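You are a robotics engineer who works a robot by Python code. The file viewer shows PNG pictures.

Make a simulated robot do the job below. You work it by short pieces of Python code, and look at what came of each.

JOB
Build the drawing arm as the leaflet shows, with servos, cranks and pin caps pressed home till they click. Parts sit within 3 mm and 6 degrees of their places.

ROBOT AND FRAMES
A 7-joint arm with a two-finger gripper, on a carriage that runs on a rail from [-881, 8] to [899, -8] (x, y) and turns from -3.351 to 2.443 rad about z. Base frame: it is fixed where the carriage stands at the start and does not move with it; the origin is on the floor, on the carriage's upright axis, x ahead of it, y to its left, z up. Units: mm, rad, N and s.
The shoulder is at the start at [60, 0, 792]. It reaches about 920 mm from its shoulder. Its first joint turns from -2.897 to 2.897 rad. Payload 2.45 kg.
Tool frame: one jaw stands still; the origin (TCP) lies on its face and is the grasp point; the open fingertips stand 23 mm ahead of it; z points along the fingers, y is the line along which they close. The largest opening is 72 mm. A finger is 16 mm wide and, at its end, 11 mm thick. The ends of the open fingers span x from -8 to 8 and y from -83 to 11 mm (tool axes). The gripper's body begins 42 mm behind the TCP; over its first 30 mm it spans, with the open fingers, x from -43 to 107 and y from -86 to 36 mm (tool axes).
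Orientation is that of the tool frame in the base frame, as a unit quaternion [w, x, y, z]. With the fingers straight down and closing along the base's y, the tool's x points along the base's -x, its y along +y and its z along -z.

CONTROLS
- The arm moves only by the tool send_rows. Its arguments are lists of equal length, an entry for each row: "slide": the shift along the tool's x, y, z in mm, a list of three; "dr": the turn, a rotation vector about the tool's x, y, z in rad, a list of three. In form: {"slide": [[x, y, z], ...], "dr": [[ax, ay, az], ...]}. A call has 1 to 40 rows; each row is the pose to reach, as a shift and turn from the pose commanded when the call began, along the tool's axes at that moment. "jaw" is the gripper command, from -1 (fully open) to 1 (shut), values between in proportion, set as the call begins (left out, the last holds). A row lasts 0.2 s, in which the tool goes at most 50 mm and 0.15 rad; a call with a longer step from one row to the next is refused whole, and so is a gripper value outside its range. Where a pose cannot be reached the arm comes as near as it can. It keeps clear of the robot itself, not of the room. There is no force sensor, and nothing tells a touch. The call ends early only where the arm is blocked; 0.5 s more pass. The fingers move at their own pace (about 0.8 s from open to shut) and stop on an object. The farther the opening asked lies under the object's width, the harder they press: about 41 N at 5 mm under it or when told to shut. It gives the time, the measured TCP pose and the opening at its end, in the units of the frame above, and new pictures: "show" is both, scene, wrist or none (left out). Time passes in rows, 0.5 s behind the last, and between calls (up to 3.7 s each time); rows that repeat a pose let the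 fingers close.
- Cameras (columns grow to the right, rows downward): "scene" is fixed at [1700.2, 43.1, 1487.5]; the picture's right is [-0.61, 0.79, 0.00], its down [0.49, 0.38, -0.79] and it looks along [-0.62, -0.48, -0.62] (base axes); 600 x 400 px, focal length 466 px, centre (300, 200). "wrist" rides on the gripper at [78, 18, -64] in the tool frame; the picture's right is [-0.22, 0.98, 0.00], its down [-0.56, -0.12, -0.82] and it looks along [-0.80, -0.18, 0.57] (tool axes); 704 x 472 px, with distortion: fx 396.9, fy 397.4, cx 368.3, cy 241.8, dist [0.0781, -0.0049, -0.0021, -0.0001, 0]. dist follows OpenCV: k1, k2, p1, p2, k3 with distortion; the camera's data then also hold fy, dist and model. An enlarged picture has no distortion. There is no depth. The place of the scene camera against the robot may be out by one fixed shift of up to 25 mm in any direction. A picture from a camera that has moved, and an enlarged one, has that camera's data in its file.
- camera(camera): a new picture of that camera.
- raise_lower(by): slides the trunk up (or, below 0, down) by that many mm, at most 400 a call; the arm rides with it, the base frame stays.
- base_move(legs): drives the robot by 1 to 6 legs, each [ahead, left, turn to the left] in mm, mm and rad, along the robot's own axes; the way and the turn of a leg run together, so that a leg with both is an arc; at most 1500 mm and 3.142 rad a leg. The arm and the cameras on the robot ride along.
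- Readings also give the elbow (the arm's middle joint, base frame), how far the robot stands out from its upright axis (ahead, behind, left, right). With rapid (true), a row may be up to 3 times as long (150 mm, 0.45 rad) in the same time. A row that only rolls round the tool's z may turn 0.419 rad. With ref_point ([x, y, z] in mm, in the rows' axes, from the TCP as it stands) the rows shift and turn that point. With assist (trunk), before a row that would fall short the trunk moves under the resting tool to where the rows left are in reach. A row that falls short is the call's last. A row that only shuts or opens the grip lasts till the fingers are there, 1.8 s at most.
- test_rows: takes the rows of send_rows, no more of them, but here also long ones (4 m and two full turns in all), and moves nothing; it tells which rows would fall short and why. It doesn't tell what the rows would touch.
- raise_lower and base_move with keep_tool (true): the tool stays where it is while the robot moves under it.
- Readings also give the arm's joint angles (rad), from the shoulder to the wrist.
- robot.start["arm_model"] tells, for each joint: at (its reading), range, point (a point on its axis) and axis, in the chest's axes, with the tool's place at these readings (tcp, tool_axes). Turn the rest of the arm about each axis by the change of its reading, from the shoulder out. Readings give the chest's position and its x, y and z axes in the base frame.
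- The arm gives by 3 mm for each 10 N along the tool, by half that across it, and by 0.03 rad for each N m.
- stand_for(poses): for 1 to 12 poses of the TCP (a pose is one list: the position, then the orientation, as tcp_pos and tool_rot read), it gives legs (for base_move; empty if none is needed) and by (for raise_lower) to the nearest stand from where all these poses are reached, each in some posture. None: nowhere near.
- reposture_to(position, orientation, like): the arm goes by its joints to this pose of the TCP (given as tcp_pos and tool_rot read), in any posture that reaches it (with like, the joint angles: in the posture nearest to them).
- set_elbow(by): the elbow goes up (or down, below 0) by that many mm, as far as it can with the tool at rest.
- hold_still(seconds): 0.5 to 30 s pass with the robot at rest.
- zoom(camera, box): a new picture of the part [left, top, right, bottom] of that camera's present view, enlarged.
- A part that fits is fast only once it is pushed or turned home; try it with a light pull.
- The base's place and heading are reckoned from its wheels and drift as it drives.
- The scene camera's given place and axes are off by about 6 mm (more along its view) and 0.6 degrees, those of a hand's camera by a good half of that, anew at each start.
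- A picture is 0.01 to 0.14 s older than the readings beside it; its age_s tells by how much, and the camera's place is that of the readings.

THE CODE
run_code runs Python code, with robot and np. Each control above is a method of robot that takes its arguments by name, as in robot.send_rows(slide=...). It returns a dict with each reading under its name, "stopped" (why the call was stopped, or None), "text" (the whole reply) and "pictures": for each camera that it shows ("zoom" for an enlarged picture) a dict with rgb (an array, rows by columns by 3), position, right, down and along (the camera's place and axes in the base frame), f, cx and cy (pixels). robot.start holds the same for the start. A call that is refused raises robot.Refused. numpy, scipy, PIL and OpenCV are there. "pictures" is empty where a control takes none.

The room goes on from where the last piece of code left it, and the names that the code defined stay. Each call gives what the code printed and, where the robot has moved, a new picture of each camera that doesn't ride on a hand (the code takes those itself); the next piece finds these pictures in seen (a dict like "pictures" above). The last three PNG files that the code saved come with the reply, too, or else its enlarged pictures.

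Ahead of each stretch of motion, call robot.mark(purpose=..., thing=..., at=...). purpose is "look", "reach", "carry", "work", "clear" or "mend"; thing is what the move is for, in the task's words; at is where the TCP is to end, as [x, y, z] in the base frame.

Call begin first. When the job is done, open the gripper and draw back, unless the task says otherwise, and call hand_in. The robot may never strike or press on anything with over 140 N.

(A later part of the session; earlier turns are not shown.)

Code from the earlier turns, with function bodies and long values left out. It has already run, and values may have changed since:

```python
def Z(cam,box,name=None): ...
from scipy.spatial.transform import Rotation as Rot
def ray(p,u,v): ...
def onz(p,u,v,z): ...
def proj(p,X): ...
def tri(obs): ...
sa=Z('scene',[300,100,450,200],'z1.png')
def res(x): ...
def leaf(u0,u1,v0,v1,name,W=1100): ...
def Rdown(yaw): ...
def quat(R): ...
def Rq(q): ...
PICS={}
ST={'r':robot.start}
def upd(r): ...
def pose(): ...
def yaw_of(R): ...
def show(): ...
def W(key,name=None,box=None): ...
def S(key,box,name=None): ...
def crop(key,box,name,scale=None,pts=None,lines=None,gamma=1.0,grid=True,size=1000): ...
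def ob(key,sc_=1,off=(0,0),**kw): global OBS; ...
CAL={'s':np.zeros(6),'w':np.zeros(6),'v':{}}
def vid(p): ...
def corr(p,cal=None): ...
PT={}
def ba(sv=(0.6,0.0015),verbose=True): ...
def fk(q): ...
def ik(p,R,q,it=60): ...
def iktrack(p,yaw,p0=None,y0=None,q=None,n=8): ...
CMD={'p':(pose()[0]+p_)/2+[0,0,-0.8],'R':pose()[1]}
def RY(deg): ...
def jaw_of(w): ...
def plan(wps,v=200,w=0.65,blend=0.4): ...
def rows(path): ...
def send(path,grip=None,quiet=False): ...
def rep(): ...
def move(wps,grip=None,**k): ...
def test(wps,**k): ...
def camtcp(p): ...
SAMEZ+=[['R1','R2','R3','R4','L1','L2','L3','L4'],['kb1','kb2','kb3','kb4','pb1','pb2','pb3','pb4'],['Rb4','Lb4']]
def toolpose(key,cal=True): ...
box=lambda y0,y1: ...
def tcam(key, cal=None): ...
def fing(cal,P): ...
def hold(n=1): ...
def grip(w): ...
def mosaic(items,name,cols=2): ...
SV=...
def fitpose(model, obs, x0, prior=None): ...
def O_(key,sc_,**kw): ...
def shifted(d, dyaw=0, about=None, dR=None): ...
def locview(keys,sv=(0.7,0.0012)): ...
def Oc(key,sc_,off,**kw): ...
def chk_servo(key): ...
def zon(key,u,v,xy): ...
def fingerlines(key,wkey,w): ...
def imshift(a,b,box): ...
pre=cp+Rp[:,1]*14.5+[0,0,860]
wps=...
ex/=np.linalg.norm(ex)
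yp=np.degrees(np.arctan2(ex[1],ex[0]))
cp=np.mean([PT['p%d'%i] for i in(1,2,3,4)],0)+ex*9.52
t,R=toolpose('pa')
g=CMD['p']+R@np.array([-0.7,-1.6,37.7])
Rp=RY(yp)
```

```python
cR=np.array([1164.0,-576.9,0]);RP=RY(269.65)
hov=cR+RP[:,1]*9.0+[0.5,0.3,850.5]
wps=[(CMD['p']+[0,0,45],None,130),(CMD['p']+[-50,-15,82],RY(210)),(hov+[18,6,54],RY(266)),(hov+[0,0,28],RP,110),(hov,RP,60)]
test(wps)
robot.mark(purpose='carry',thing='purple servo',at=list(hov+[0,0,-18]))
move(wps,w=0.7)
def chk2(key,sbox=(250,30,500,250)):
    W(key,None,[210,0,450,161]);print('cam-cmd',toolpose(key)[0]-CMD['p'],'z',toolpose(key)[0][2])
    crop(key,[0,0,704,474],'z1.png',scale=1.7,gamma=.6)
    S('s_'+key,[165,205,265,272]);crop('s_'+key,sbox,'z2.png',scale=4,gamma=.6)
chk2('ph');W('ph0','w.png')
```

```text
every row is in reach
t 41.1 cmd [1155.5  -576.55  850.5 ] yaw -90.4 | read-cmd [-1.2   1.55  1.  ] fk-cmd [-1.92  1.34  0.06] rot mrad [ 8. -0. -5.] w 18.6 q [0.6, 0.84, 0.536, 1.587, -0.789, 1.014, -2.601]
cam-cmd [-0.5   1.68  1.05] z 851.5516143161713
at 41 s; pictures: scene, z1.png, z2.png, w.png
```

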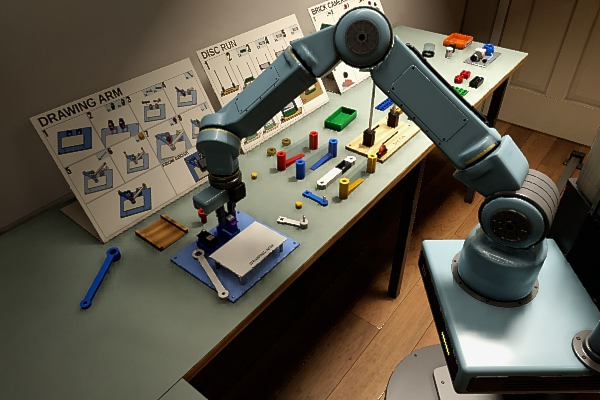

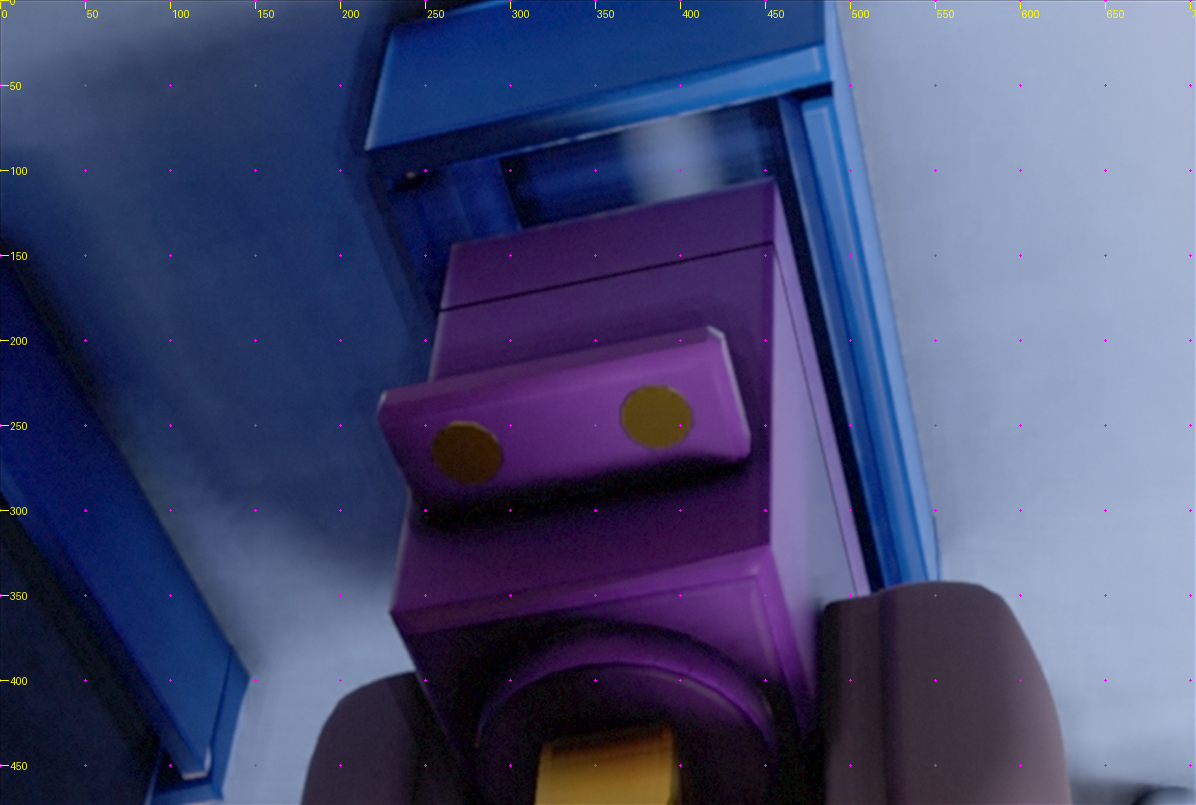

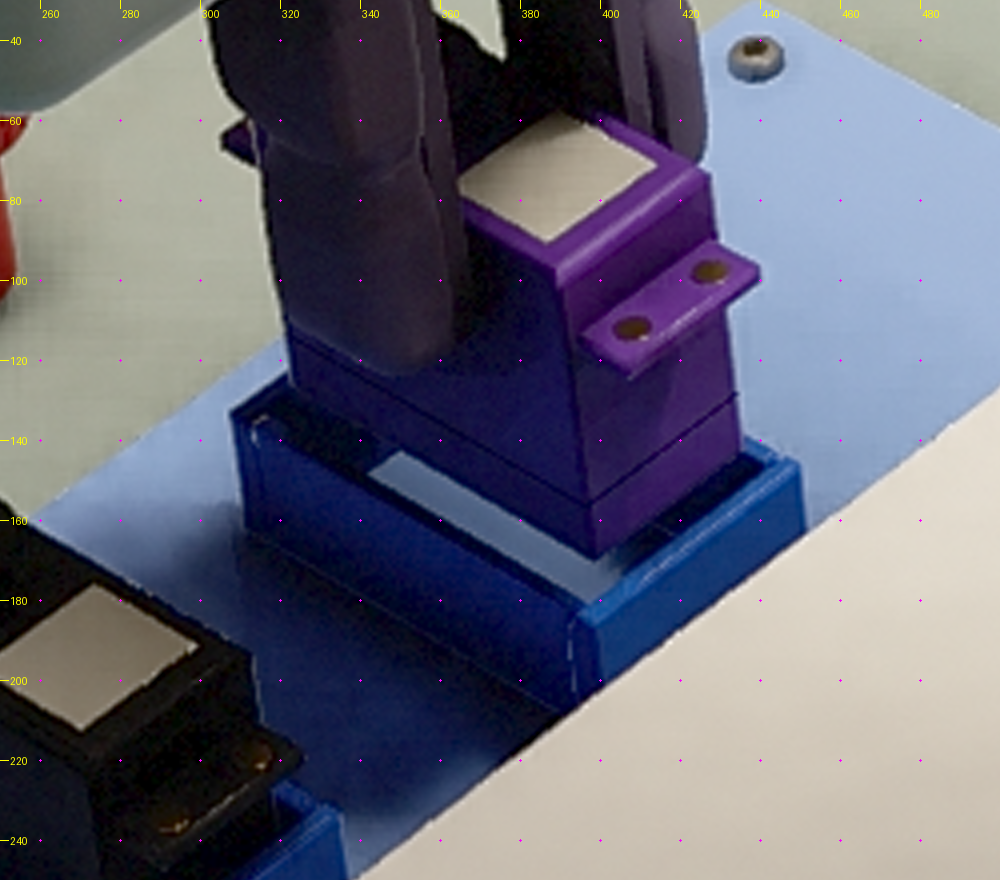

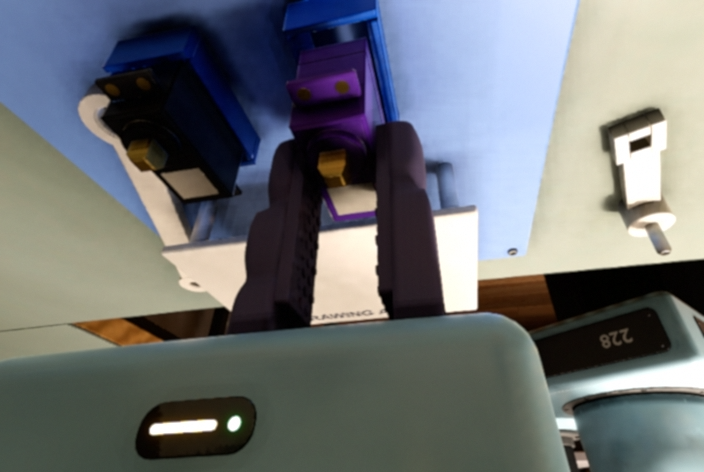

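```python
W('phb',None,[80,60,260,220]);W('phc',None,[540,95,704,265])
ob('ph',1.7,R3=(364,149),R4=(823,44),L1=(222,797));locview(['ph'])
t,R=fitpose(SV,O_('ph',1.7,e1=(657,416),e2=(466,452),b1=(774,180),b2=(452,243))+Oc('s_ph',4,(250,30),e3=(631,328),e4=(710,271),l4=(658,165),l3=(547,242),b3=(597,560),b4=(743,449),b2=(292,385)),[1163,-577,807,-np.pi/2,0,0])
print(PICS['phb']['rgb'].shape,PICS['phc']['rgb'].shape)
crop('phb',[100,0,600,474],'z1.png',scale=2,gamma=.6);crop('phc',[150,0,600,474],'z2.png',scale=2,gamma=1.3)
```

```text
view corr [ 0.41  0.12 -0.37 -0.31  0.26 -1.4 ] res [ 0.14  0.01  0.22  0.31 -0.39 -0.33]
pos [1164.07 -576.04  806.5 ] yaw -90.90 tilt deg [0.49 0.15] res [-0.02 -0.01 -0.14  0.01  0.08 -0.13 -0.01  0.11  0.14  0.03 -0.01  0.09  0.05 -0.18  0.02  0.06 -0.38 -0.    0.04 -0.08  0.24  0.07  0.04  0.01]
(474, 704, 3) (474, 704, 3)
at 41 s; pictures: z1.png, z2.png
```

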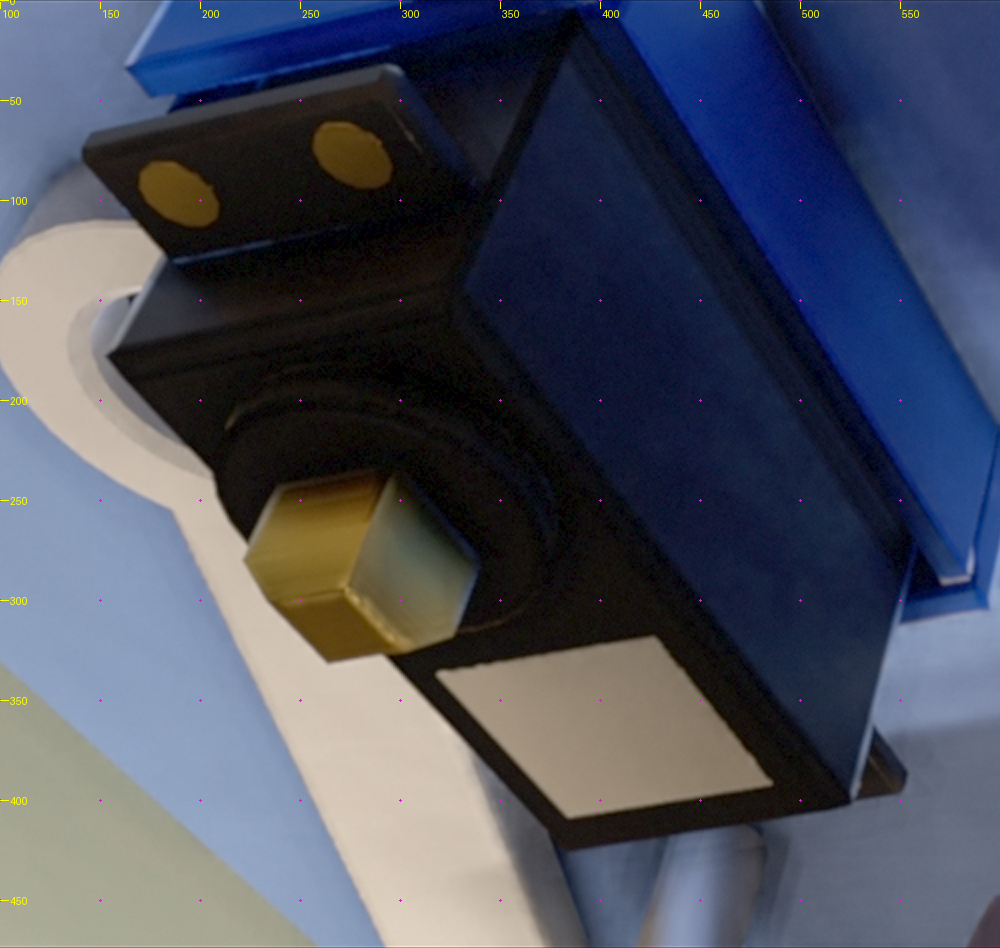

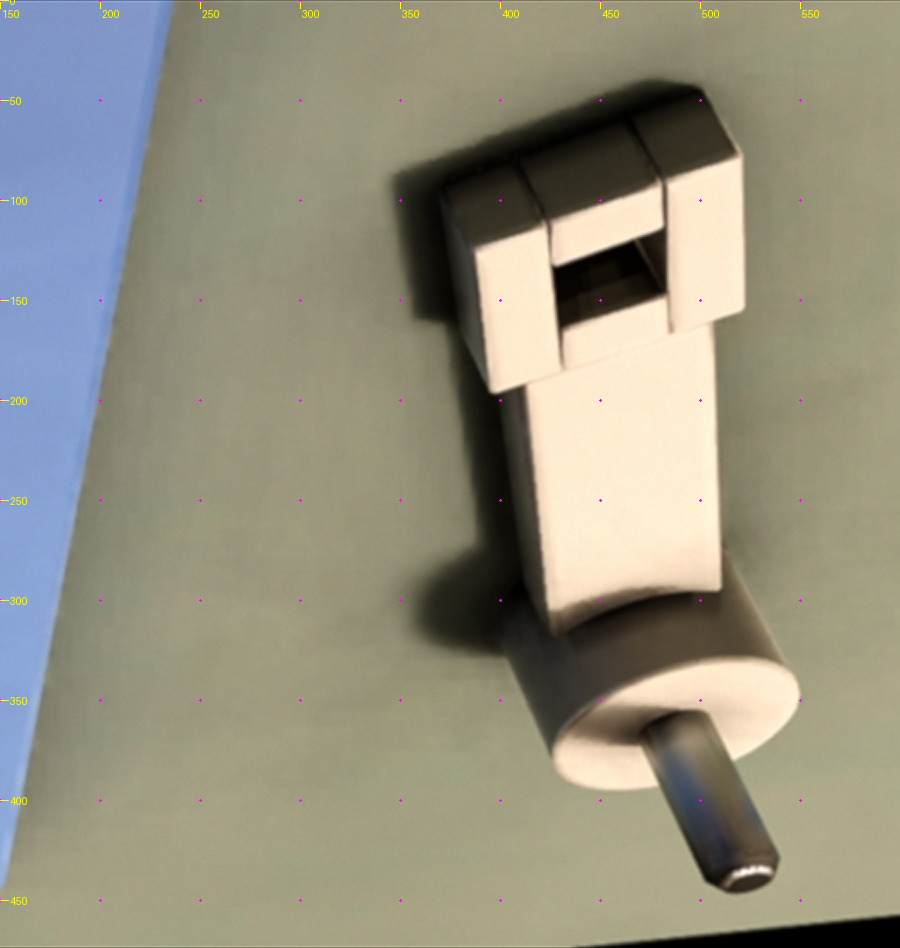

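```python
ob('phb',2,(100,0),K1=(654,635),K2=(435,673),K3=(567,819),K4=(774,783))
ob('phc',2,(150,0),wc1=(476,248),wc2=(741,152),wc3=(745,309),wc4=(492,393),wcP=(748,879))
ob('s_cr',2,wc1=(384,605),wc2=(416,550),wc3=(500,569),wc4=(472,621),wcP=(706,548))
Q=Rot.from_rotvec([-np.radians(.4),0,np.radians(.35)]).as_matrix()
P,Rr=shifted([0,-0.8,0],about=t,dR=Q)
robot.mark(purpose='work',thing='purple servo',at=[P[0],P[1],833])
move([(P+[0,0,-2.5],Rr,15),(P+[0,0,-14],Rr,25),(P+[0,0,-29],Rr,20)],blend=0.2)
chk2('pi')
```

```text
t 42.9 cmd [1155.5  -577.09  821.5 ] yaw -90.0 | read-cmd [-0.8   0.39 13.5 ] fk-cmd [-0.88 -0.95 12.67] rot mrad [ 6. -1. -4.] w 18.6 q [0.592, 0.867, 0.524, 1.588, -0.799, 0.972, -2.58]
cam-cmd [-0.83  1.84 14.11] z 835.6161055061843
at 43 s; pictures: scene, z1.png, z2.png
```

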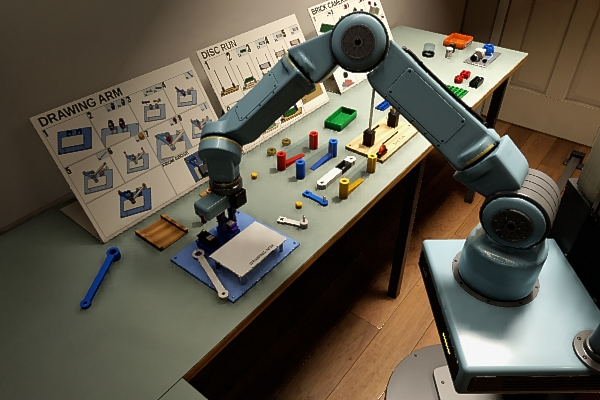

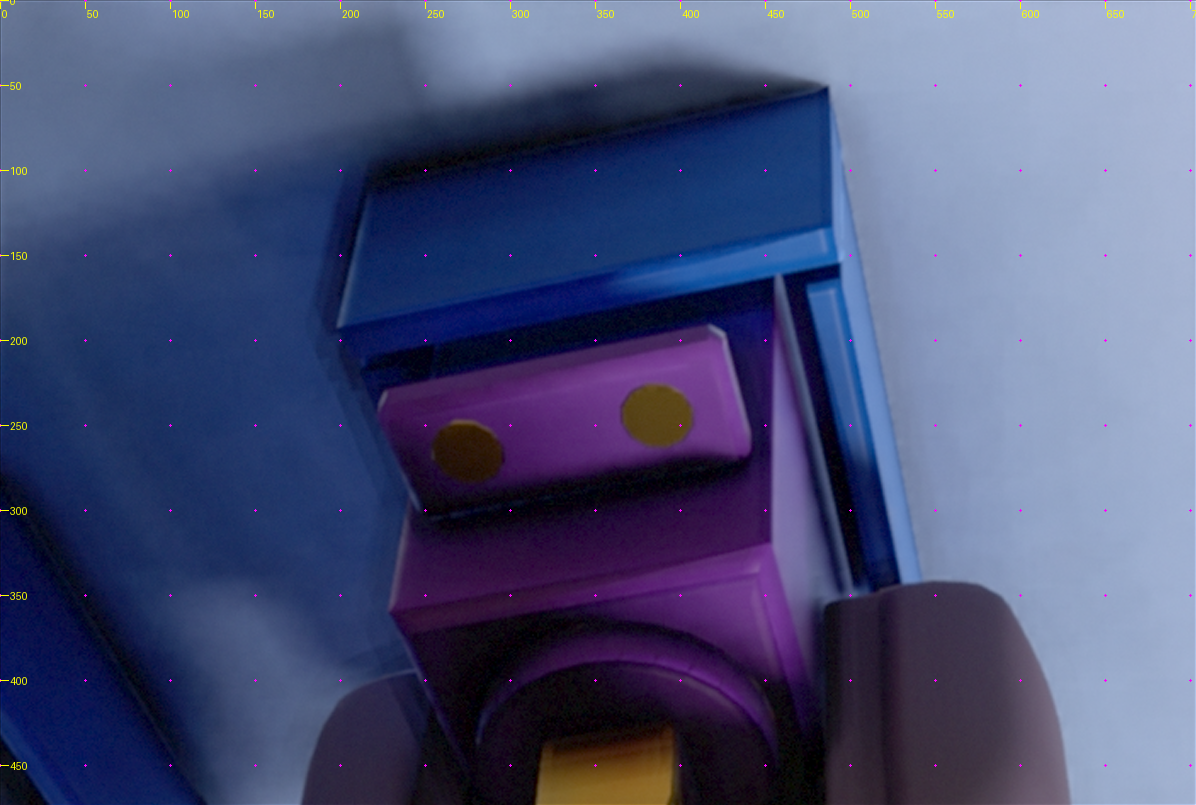

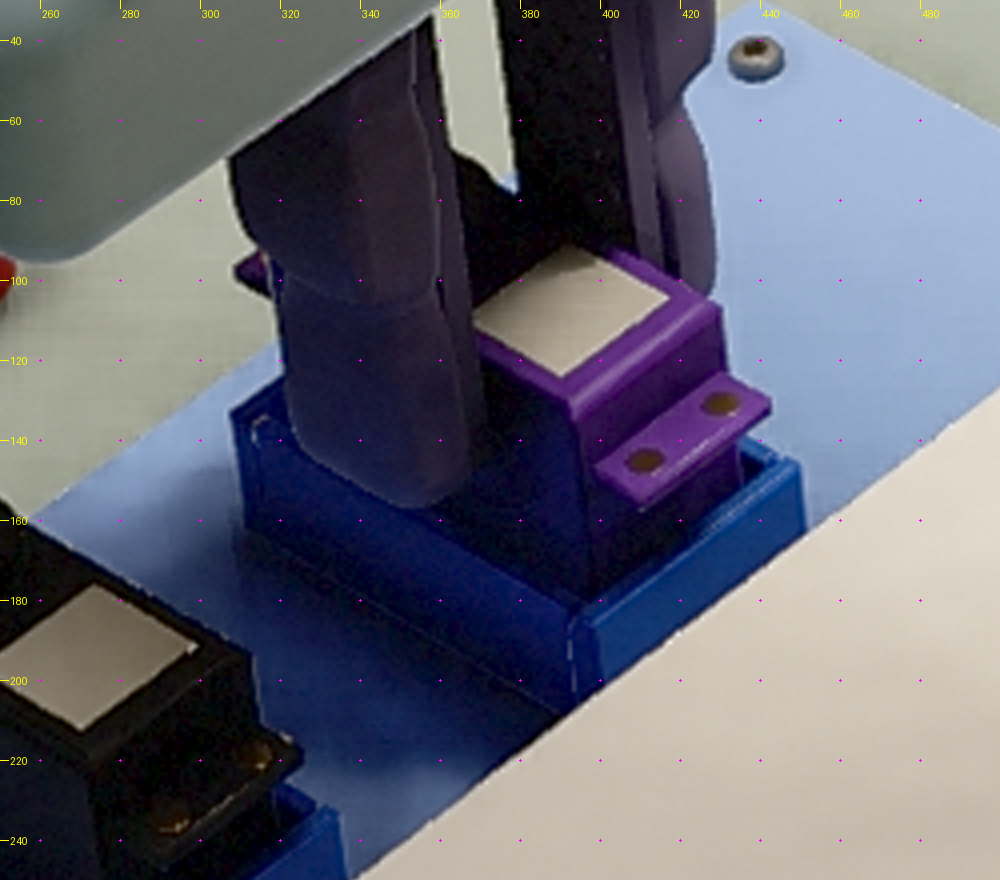

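```python
ob('pi',1.7,R3=(336,328),R4=(831,227));locview(['pi'])
t,R=fitpose(SV,O_('pi',1.7,e1=(657,415),e2=(467,451))+Oc('s_pi',4,(250,30),e3=(645,461),e4=(722,403),l4=(669,298),l3=(560,376)),[1163,-577,790,-np.pi/2,0,0],prior=50)
P=CMD['p'].copy();P[2]=835.9
move([(P+[0,0,-3],None,30),(P,None,8)],blend=0.2)
chk2('pj');print(imshift('s_pi','s_pj',(375,100,440,150)))
```

```text
view corr [ 0.22 -0.63 -0.49 -0.27  0.07 -0.24] res [ 0.01 -0.21 -0.04  0.15]
pos [1163.87 -577.08  789.84] yaw -90.91 tilt deg [0.03 0.03] res [ 0.03  0.02 -0.09 -0.04 -0.05 -0.01 -0.09  0.15  0.16 -0.15  0.05  0.01  0.02  0.03]
t 44.0 cmd [1155.5  -577.09  835.9 ] yaw -90.0 | read-cmd [-0.8   0.39 -0.8 ] fk-cmd [-1.09  0.38 -0.2 ] rot mrad [ 4.  0. -3.] w 18.6 q [0.592, 0.862, 0.524, 1.593, -0.798, 0.972, -2.58]
cam-cmd [-0.75  1.78 -0.27] z 835.6337492447263
(array([-0.13, -0.07], dtype=float32), 0.996)
at 44 s; pictures: scene, z1.png, z2.png
```

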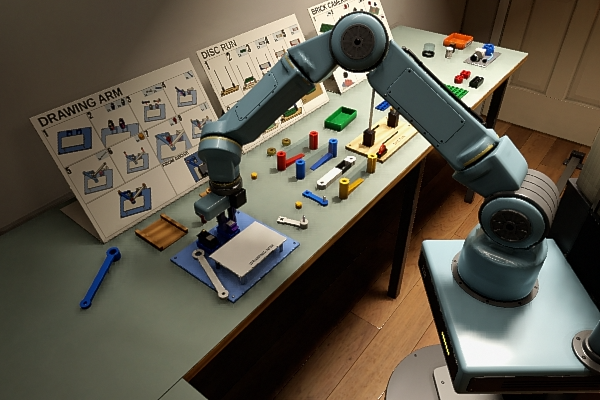

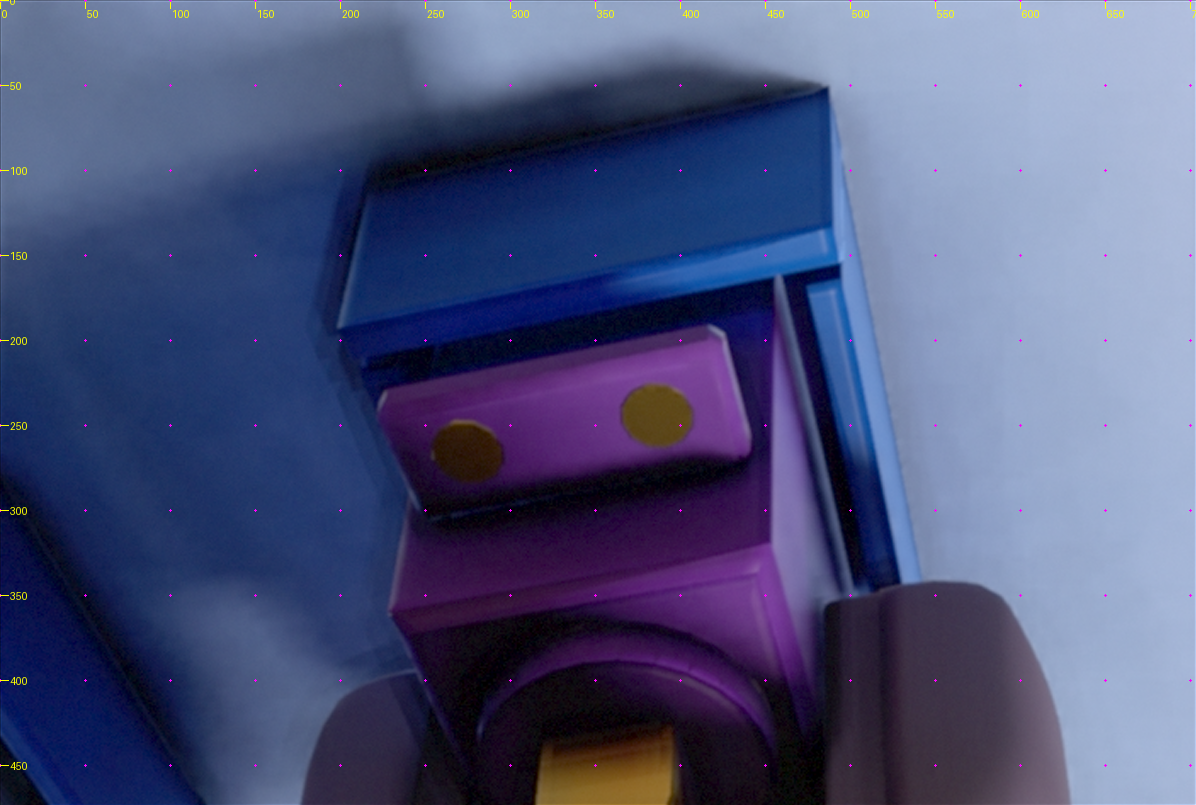

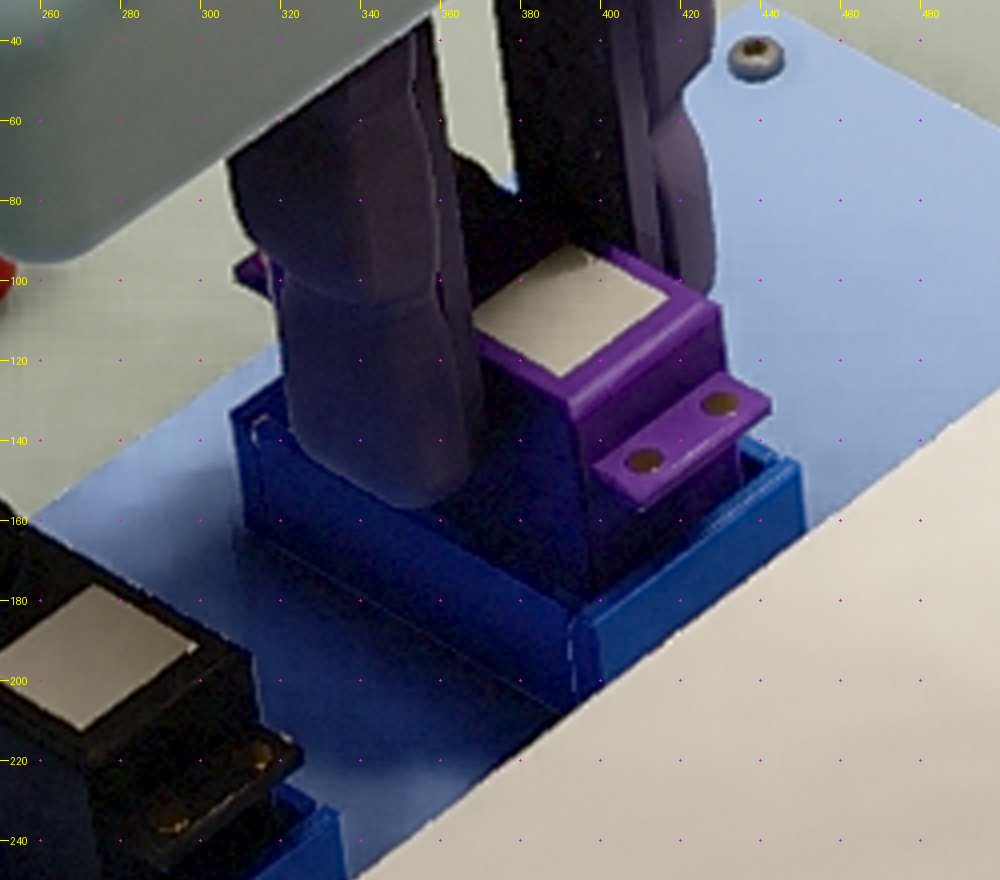

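```python
s=ba(verbose=False);print(s.cost,CAL['w']*[1,1,1,1e3,1e3,1e3],CAL['s']*[1,1,1,1e3,1e3,1e3])
for n in ['wc1','wc2','wc3','wc4','wcP','K1','K2','K3','K4','kb1','L1','tBL']: print(n,PT[n])
zt=np.mean([PT['wc%d'%i][2] for i in(1,2,3,4)])
c=corr('s_cr')
bc=[onz(c,u/2,v/2,zt) for u,v in[(686,277),(738,239),(803,272),(752,311)]];print(np.array(bc),np.mean(bc,0))
bcP=onz(c,951/2,311/2,PT['wcP'][2]-7);print('blue pin top?',bcP,'base',onz(c,950/2,378/2,zt))
print('white base',zon('s_cr',707/2,617/2,PT['wcP']))
print('caps',onz(c,644/2,396/2,792),onz(c,111/2,45/2,792))
print('white piece',onz(c,921/2,146/2,795),'yellow post',onz(c,1188/2,128/2,829),'blue post',onz(c,662/2,85/2,781))
print(onz(corr(sa|{'cam':'scene'}),177,325,829),onz(corr(sa|{'cam':'scene'}),175,392,781))
```

```text
108.21020852505039 [-3.14  2.61 -6.56 -6.68  3.75 -4.01] [-13.99  -9.56  15.46  -1.03  -3.75   3.31]
wc1 [1063.32 -518.41  788.21]
wc2 [1046.76 -524.02  788.29]
wc3 [1041.11 -507.04  788.41]
wc4 [1057.81 -501.16  788.31]
wcP [1035.14 -460.45  813.6 ]
K1 [1216.54 -574.63  824.43]
K2 [1230.61 -574.71  824.42]
K3 [1230.88 -561.41  824.4 ]
K4 [1216.69 -561.3   824.17]
kb1 [1373.8  -439.28  781.11]
L1 [1209.57 -554.1   803.38]
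tBL [1263.46 -529.7   823.44]
[[ 943.14 -535.76  788.3 ]
 [ 925.79 -535.07  788.3 ]
 [ 926.7  -517.15  788.3 ]
 [ 944.06 -517.62  788.3 ]] [ 934.92 -526.4   788.3 ]
blue pin top? [ 938.34 -471.21  806.6 ] base [ 937.29 -471.55  788.3 ]
white base (np.float64(796.12), np.float64(0.23))
caps [ 984.08 -515.23  792.  ] [ 957.21 -686.13  792.  ]
white piece [ 882.23 -518.47  795.  ] yellow post [ 882.21 -451.85  829.  ] blue post [ 882.64 -588.86  781.  ]
[ 884.05 -450.6   829.  ] [ 887.8  -446.44  781.  ]
at 44 s; pictures: none, as the robot has not moved
```

```python
hb=np.array([934.9,-526.4,0]);Rb=RY(267.5)
pre=hb+Rb[:,1]*12.5+[0,0,838]
wps=[(CMD['p']+[-2,0,6],None,40),(CMD['p']+[-2,0,42],None,130),(CMD['p']+[-50,12,55],RY(269)),(pre+[25,-5,40],Rb),(pre,Rb,120)]
test(wps+[(pre+[3,0,-35],Rb)])
print(iktrack(pre+[3,0,-35],267.5,CMD['p'],270,ST['r']['joint angles']))
```

```text
every row is in reach
(array([ 1.04,  0.76,  0.48,  1.98, -0.81,  0.65, -2.71]), np.float64(3.886239448847979e-06))
at 44 s; pictures: scene
```

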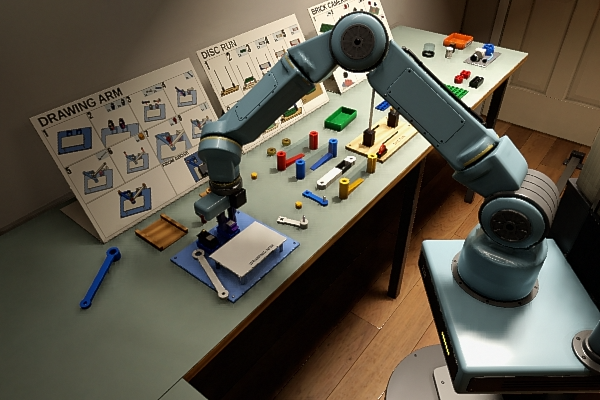

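```python
robot.mark(purpose='clear',thing='purple servo',at=[1153,-577,880])
grip(29)
robot.mark(purpose='reach',thing='blue crank',at=list(hb+Rb[:,1]*9.3+[0,0,805]))
move(wps)
W('ba0','w.png');W('ba',None,[210,20,450,181]);crop('ba',[0,0,704,474],'z1.png',scale=1.7,gamma=.9);print(toolpose('ba')[0]-CMD['p'])
S('s_p1',[165,205,265,272]);crop('s_p1',[150,30,500,300],'z2.png',scale=3.5,gamma=.6)
```

```text
t 44.6 cmd [1155.5  -577.09  835.9 ] yaw -90.0 | read-cmd [-1.3  -0.01 -0.5 ] fk-cmd [-1.88  0.31  0.03] rot mrad [ 7.  0. -6.] w 29.0 q [0.593, 0.862, 0.524, 1.592, -0.798, 0.976, -2.581]
t 47.3 cmd [ 922.41 -525.85  838.  ] yaw -92.5 | read-cmd [-0.21  2.25 -1.4 ] fk-cmd [-1.86  1.89  0.04] rot mrad [-1.  1. -6.] w 29.0 q [1.07, 0.688, 0.513, 1.974, -0.752, 0.723, -2.796]
[-0.69  1.15  0.34]
at 47 s; pictures: scene, w.png, z1.png, z2.png
```

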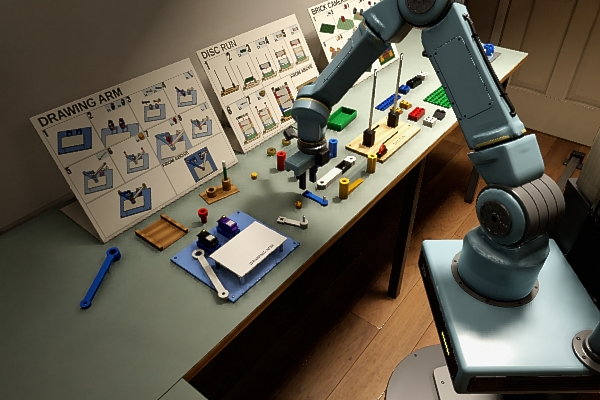

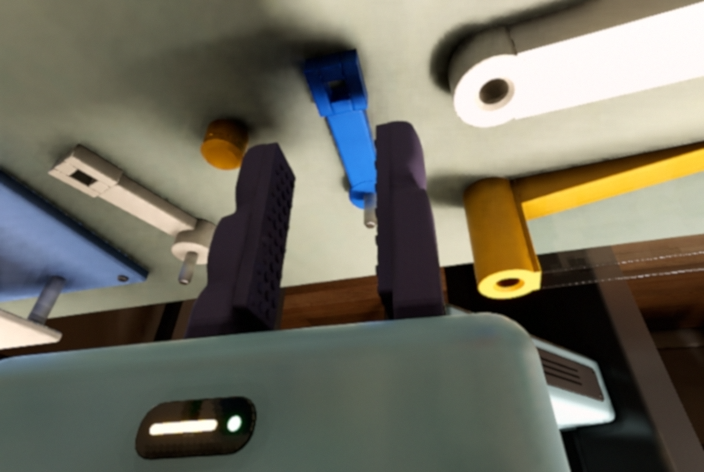

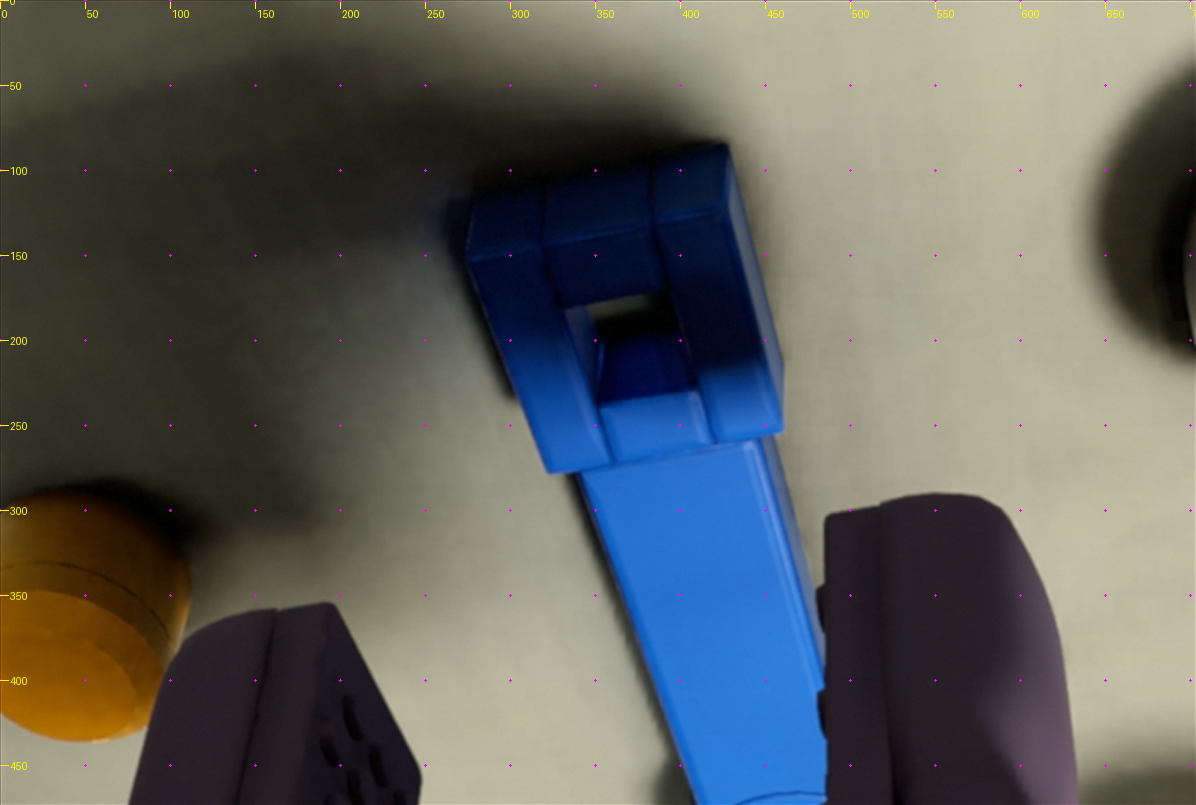

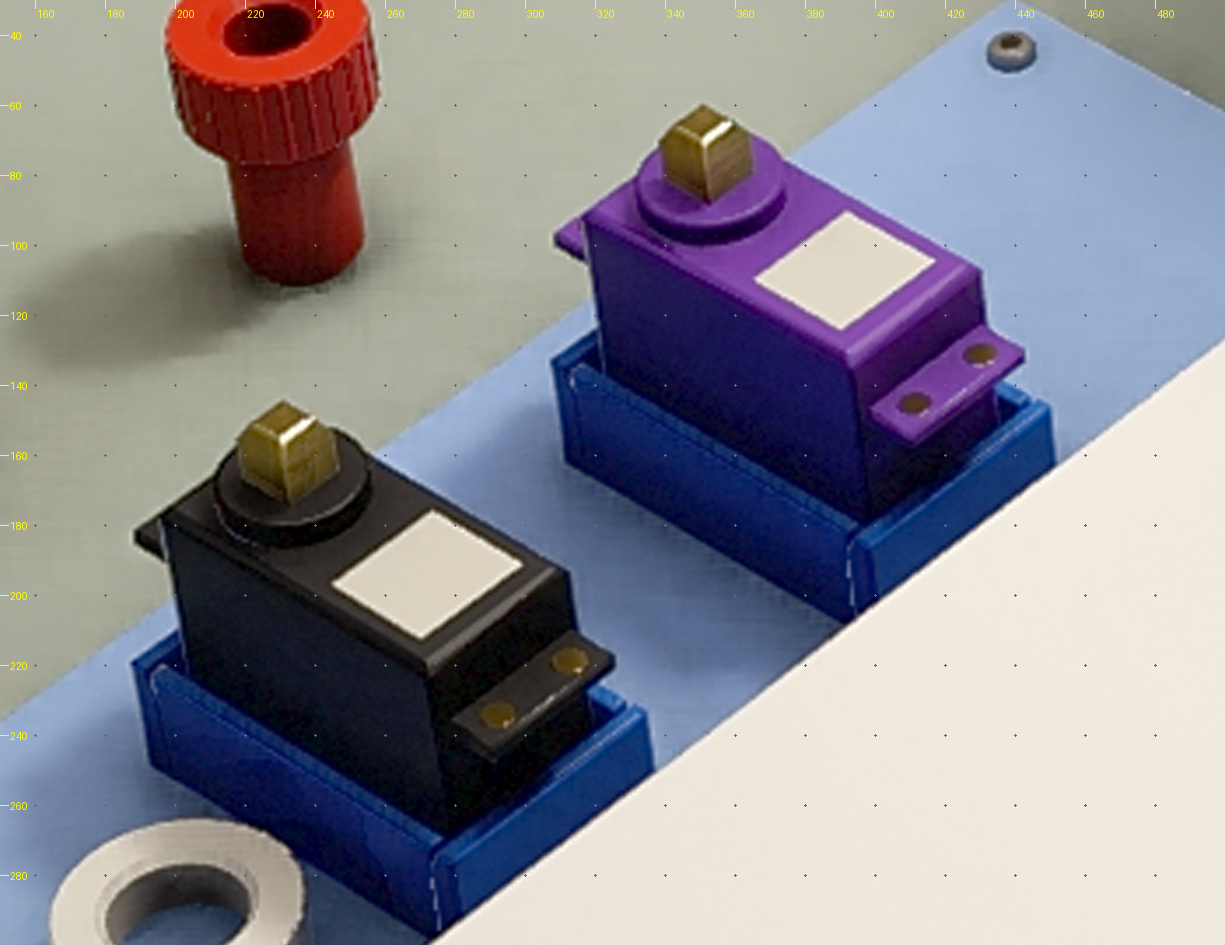

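```python
W('bb',None,[30,110,260,300]);W('bc',None,[310,160,420,240])
crop('bb',[50,0,650,474],'z1.png',scale=2,gamma=1);crop('bc',[0,0,704,474],'z2.png',scale=1,gamma=1)
crop('s_pl3',[300,100,600,400],'z3.png',scale=3)
```

```text
at 47 s; pictures: z1.png, z2.png, z3.png
```

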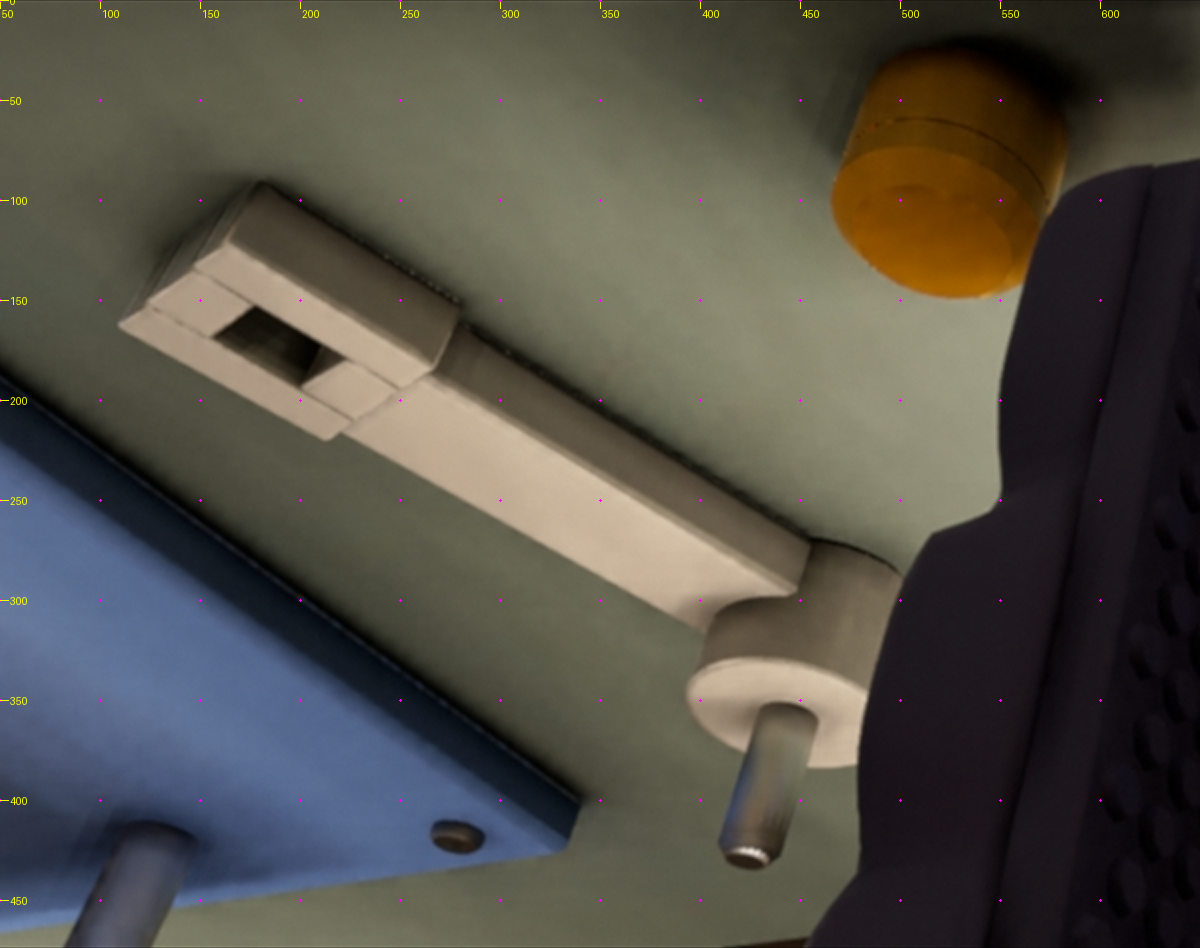

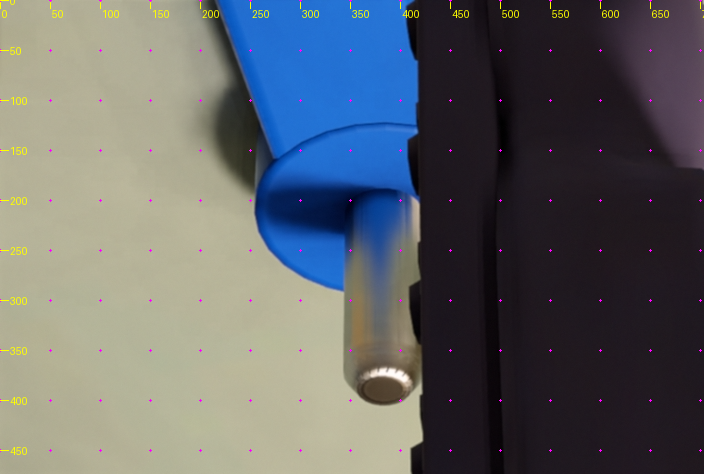

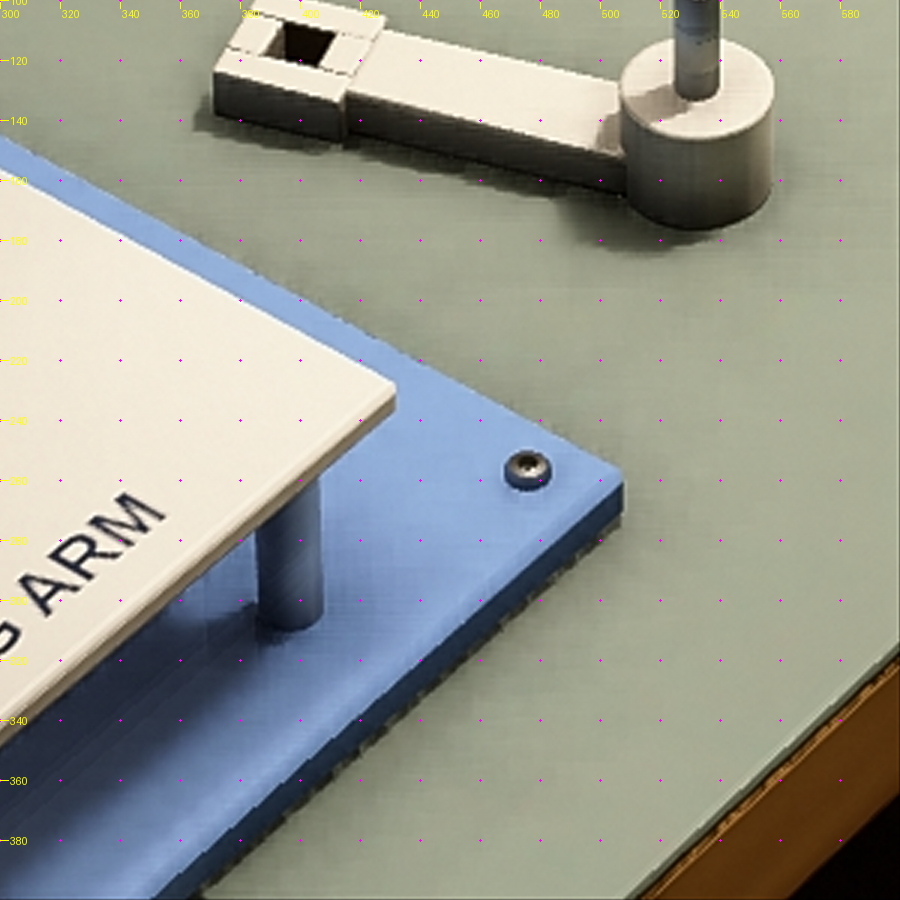

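```python
ob('ba',1.7,bc1=(467,258),bc2=(728,205),bc3=(783,430),bc4=(547,473),bcb2=(726,143))
ob('s_cr',2,bc1=(686,277),bc2=(738,239),bc3=(803,272),bc4=(752,311),bcP=(951,311),cap1=(644,396),cap2=(111,45))
ob('bc',bcP=(384,390))
ob('bb',2,(50,0),wc1=(118,325),wc2=(226,241),wc3=(437,368),wc4=(327,440),wcP=(746,858),sFR=(456,841),cap1=(935,237))
ob('s_pl3',3,(300,100),sFR=(528,462))
ob('s_p1',3.5,(150,30),P1=(847,211),P2=(754,279),P3=(843,330),P4=(936,260),Pe3=(915,404),Pe4=(980,354),KS=(285,415),PS=(704,117))
ob('phb',2,(100,0),KS=(337,624))
SAMEZ+=[['bc1','bc2','bc3','bc4','wc1','wc2','wc3','wc4'],['K1','K2','K3','K4']]
s=ba(verbose=False);print(s.cost,CAL['w']*[1,1,1,1e3,1e3,1e3],CAL['s']*[1,1,1,1e3,1e3,1e3],CAL['v'][vid(PICS['ba'])]*[1,1,1,1e3,1e3,1e3])
for n in ['bc1','bc2','bc3','bc4','bcP','wc1','wc2','wc3','wc4','wcP','cap1','KS','K1','K2','K3','K4','kb1','sFR','sFL','sBL','sBR']: print(n,PT[n])
hb=np.mean([PT['bc%d'%i] for i in(1,2,3,4)],0);d=hb-PT['bcP'];yb=np.degrees(np.arctan2(d[1],d[0]));t,R=toolpose('ba');print(hb,yb,np.linalg.norm(d[:2]),(hb-t)@R,yaw_of(R),t-CMD['p'])
print('table',zon('ba',726/1.7,143/1.7,PT['bc2']),zon('s_cr',687/2,305/2,PT['bc1']))
```

```text
115.830649569124 [-3.19  2.62 -6.58 -6.54  4.29 -4.8 ] [-14.77  -8.81  14.63  -1.78  -3.68   4.5 ] [ 0.01  0.47  0.68  0.73  0.49 -0.8 ]
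bc1 [ 943.05 -536.52  787.92]
bc2 [ 925.32 -535.73  787.91]
bc3 [ 926.33 -518.06  787.87]
bc4 [ 944.01 -518.79  787.86]
bcP [ 937.21 -472.49  805.34]
wc1 [1063.33 -518.84  787.99]
wc2 [1046.6  -524.29  787.88]
wc3 [1040.93 -507.29  787.96]
wc4 [1057.83 -501.71  788.01]
wcP [1034.99 -460.93  813.21]
cap1 [ 985.82 -514.31  793.58]
KS [1223.24 -587.99  834.78]
K1 [1216.58 -574.73  824.23]
K2 [1230.65 -574.8   824.23]
K3 [1230.89 -561.5   824.22]
K4 [1216.65 -561.48  824.12]
kb1 [1373.69 -439.19  781.01]
sFR [1098.38 -438.61  789.94]
sFL [1290.73 -440.    789.87]
sBL [1289.62 -612.3   789.93]
sBR [1097.36 -610.59  789.92]
[ 934.68 -527.28  787.89] -92.64594837526957 54.84669160589303 [  2.34 -13.18  51.16] -92.74302740632757 [-0.66  1.64  1.07]
table (np.float64(780.66), np.float64(0.23)) (np.float64(780.46), np.float64(0.32))
at 47 s; pictures: none, as the robot has not moved
```

```python
g=CMD['p']+R@np.array([2.3,-3.5,33.0]);Rb=RY(yb+0.1)
move([(g+Rb[:,1]*2.5+[0,0,16],Rb,60),(g+Rb[:,1]*1.8+[0,0,2],Rb,50),(g,Rb,15)],blend=0.3)
grip(0)
W('bg',None,[230,60,450,208]);crop('bg',[0,0,704,474],'z1.png',scale=1.7,gamma=.6);print(toolpose('bg')[0]-CMD['p'])
S('s_bg',[260,160,360,227]);crop('s_bg',[150,100,450,320],'z2.png',scale=3.5,gamma=.7)
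```

```text
t 48.9 cmd [ 925.71 -528.39  805.  ] yaw -92.5 | read-cmd [-0.21  1.29  0.9 ] fk-cmd [-1.07  1.06  1.  ] rot mrad [-1.  1. -4.] w 29.0 q [1.026, 0.75, 0.466, 1.972, -0.784, 0.648, -2.726]
t 49.7 cmd [ 925.71 -528.39  805.  ] yaw -92.5 | read-cmd [-0.11  1.29  0.9 ] fk-cmd [-1.12  1.2   1.  ] rot mrad [-1.  1. -4.] w 16.9 q [1.026, 0.75, 0.466, 1.972, -0.784, 0.649, -2.728]
[-1.24  2.35  0.85]
at 50 s; pictures: scene, z1.png, z2.png
```

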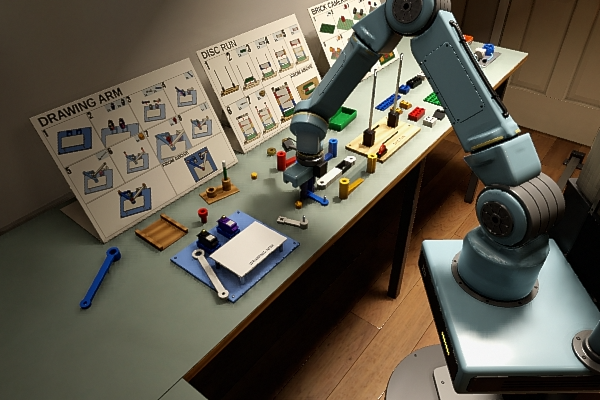

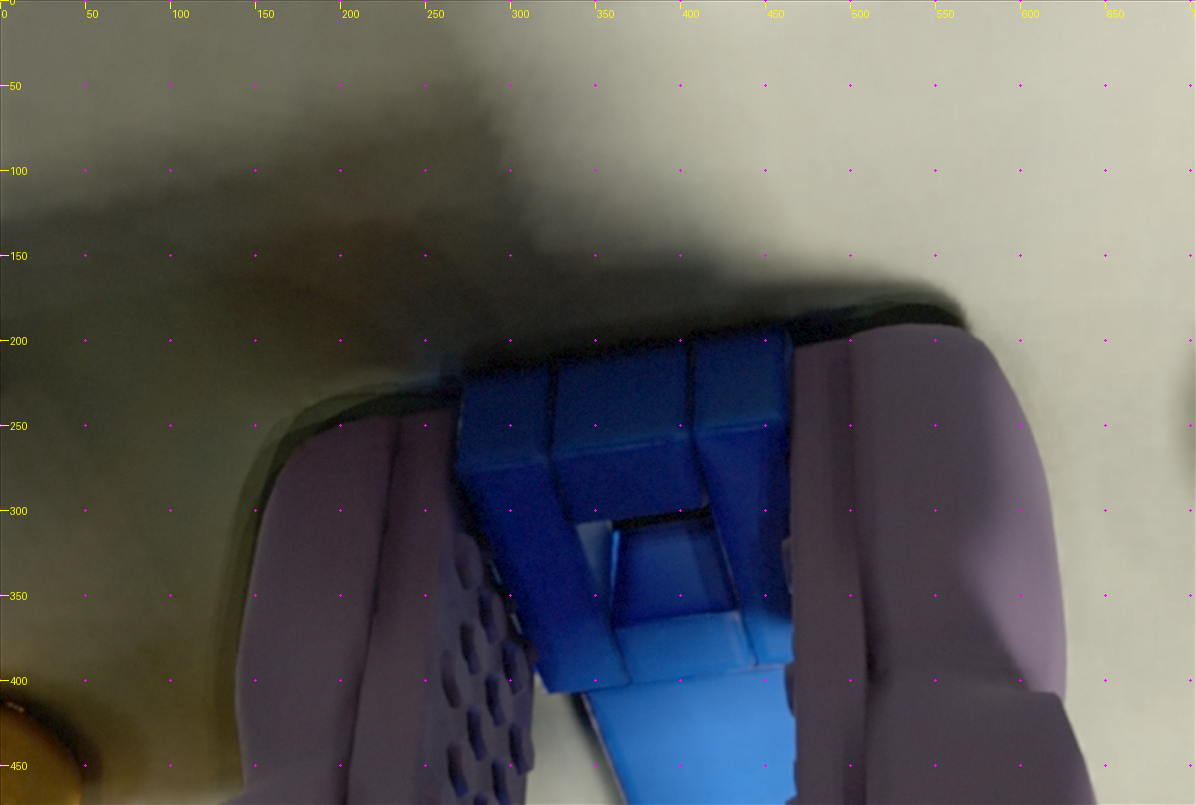

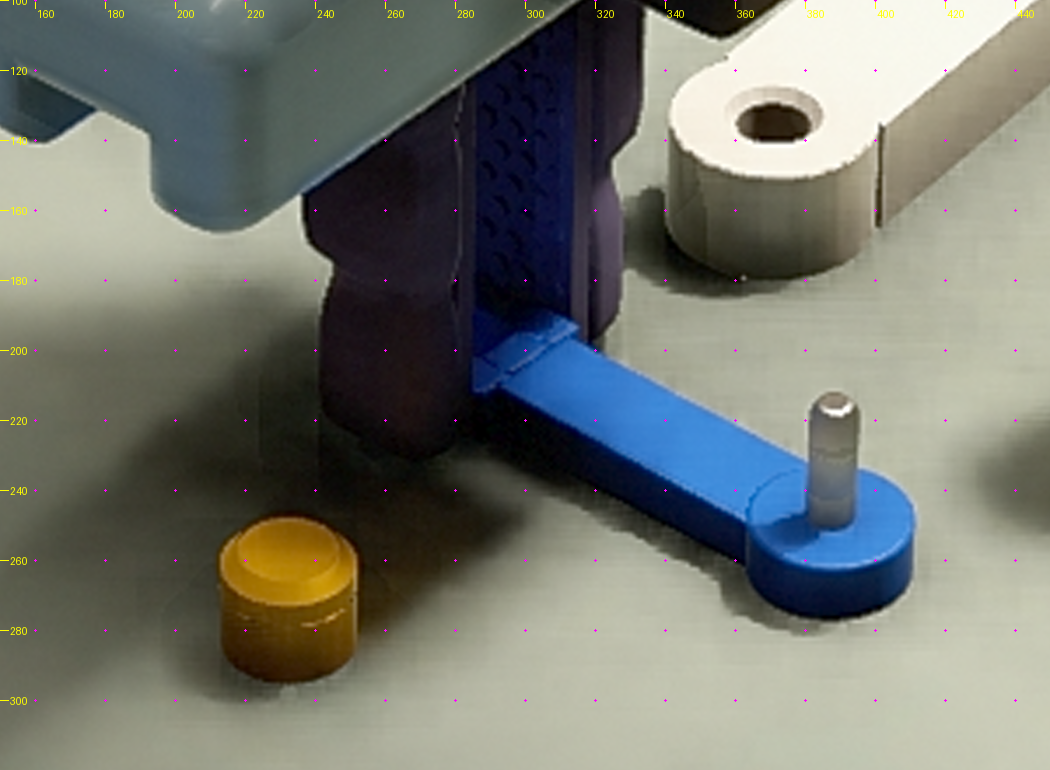

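```python
sK=np.array([1223.6,-587.8,0]);RC=RY(179.6)
hov=sK+RC[:,1]*8.6-RC[:,0]*0.5+[0,0,864]
wps=[(CMD['p']+[0,0,30],None,110),(CMD['p']+[35,-8,80],RY(255)),(hov+[-25,4,30],RY(182)),(hov+[0,0,14],RC,90),(hov,RC,50)]
test(wps)
robot.mark(purpose='carry',thing='blue crank',at=list(hov+[0,0,-13]))
move(wps,w=0.7)
def chk3(key,sbox=(150,60,400,260),wbox=(230,40,450,188),sb=(165,205,265,272),g=.6):
    W(key,None,list(wbox));print('cam-cmd',toolpose(key)[0]-CMD['p'],'z',toolpose(key)[0][2])
    crop(key,[0,0,704,474],'z1.png',scale=1.7,gamma=g)
    S('s_'+key,list(sb));crop('s_'+key,sbox,'z2.png',scale=4,gamma=g)
chk3('bh',(80,60,330,260));W('bh0','w.png')
```

```text
every row is in reach
t 53.6 cmd [1224.16 -579.2   864.  ] yaw 179.6 | read-cmd [-1.26 -0.2  -0.2 ] fk-cmd [-1.35 -0.21  1.75] rot mrad [ 2. -0.  1.] w 16.9 q [0.272, 0.827, 0.188, 1.429, -0.461, 1.056, -1.215]
cam-cmd [-2.88  0.15  2.54] z 866.5378776918319
at 54 s; pictures: scene, z1.png, z2.png, w.png
```

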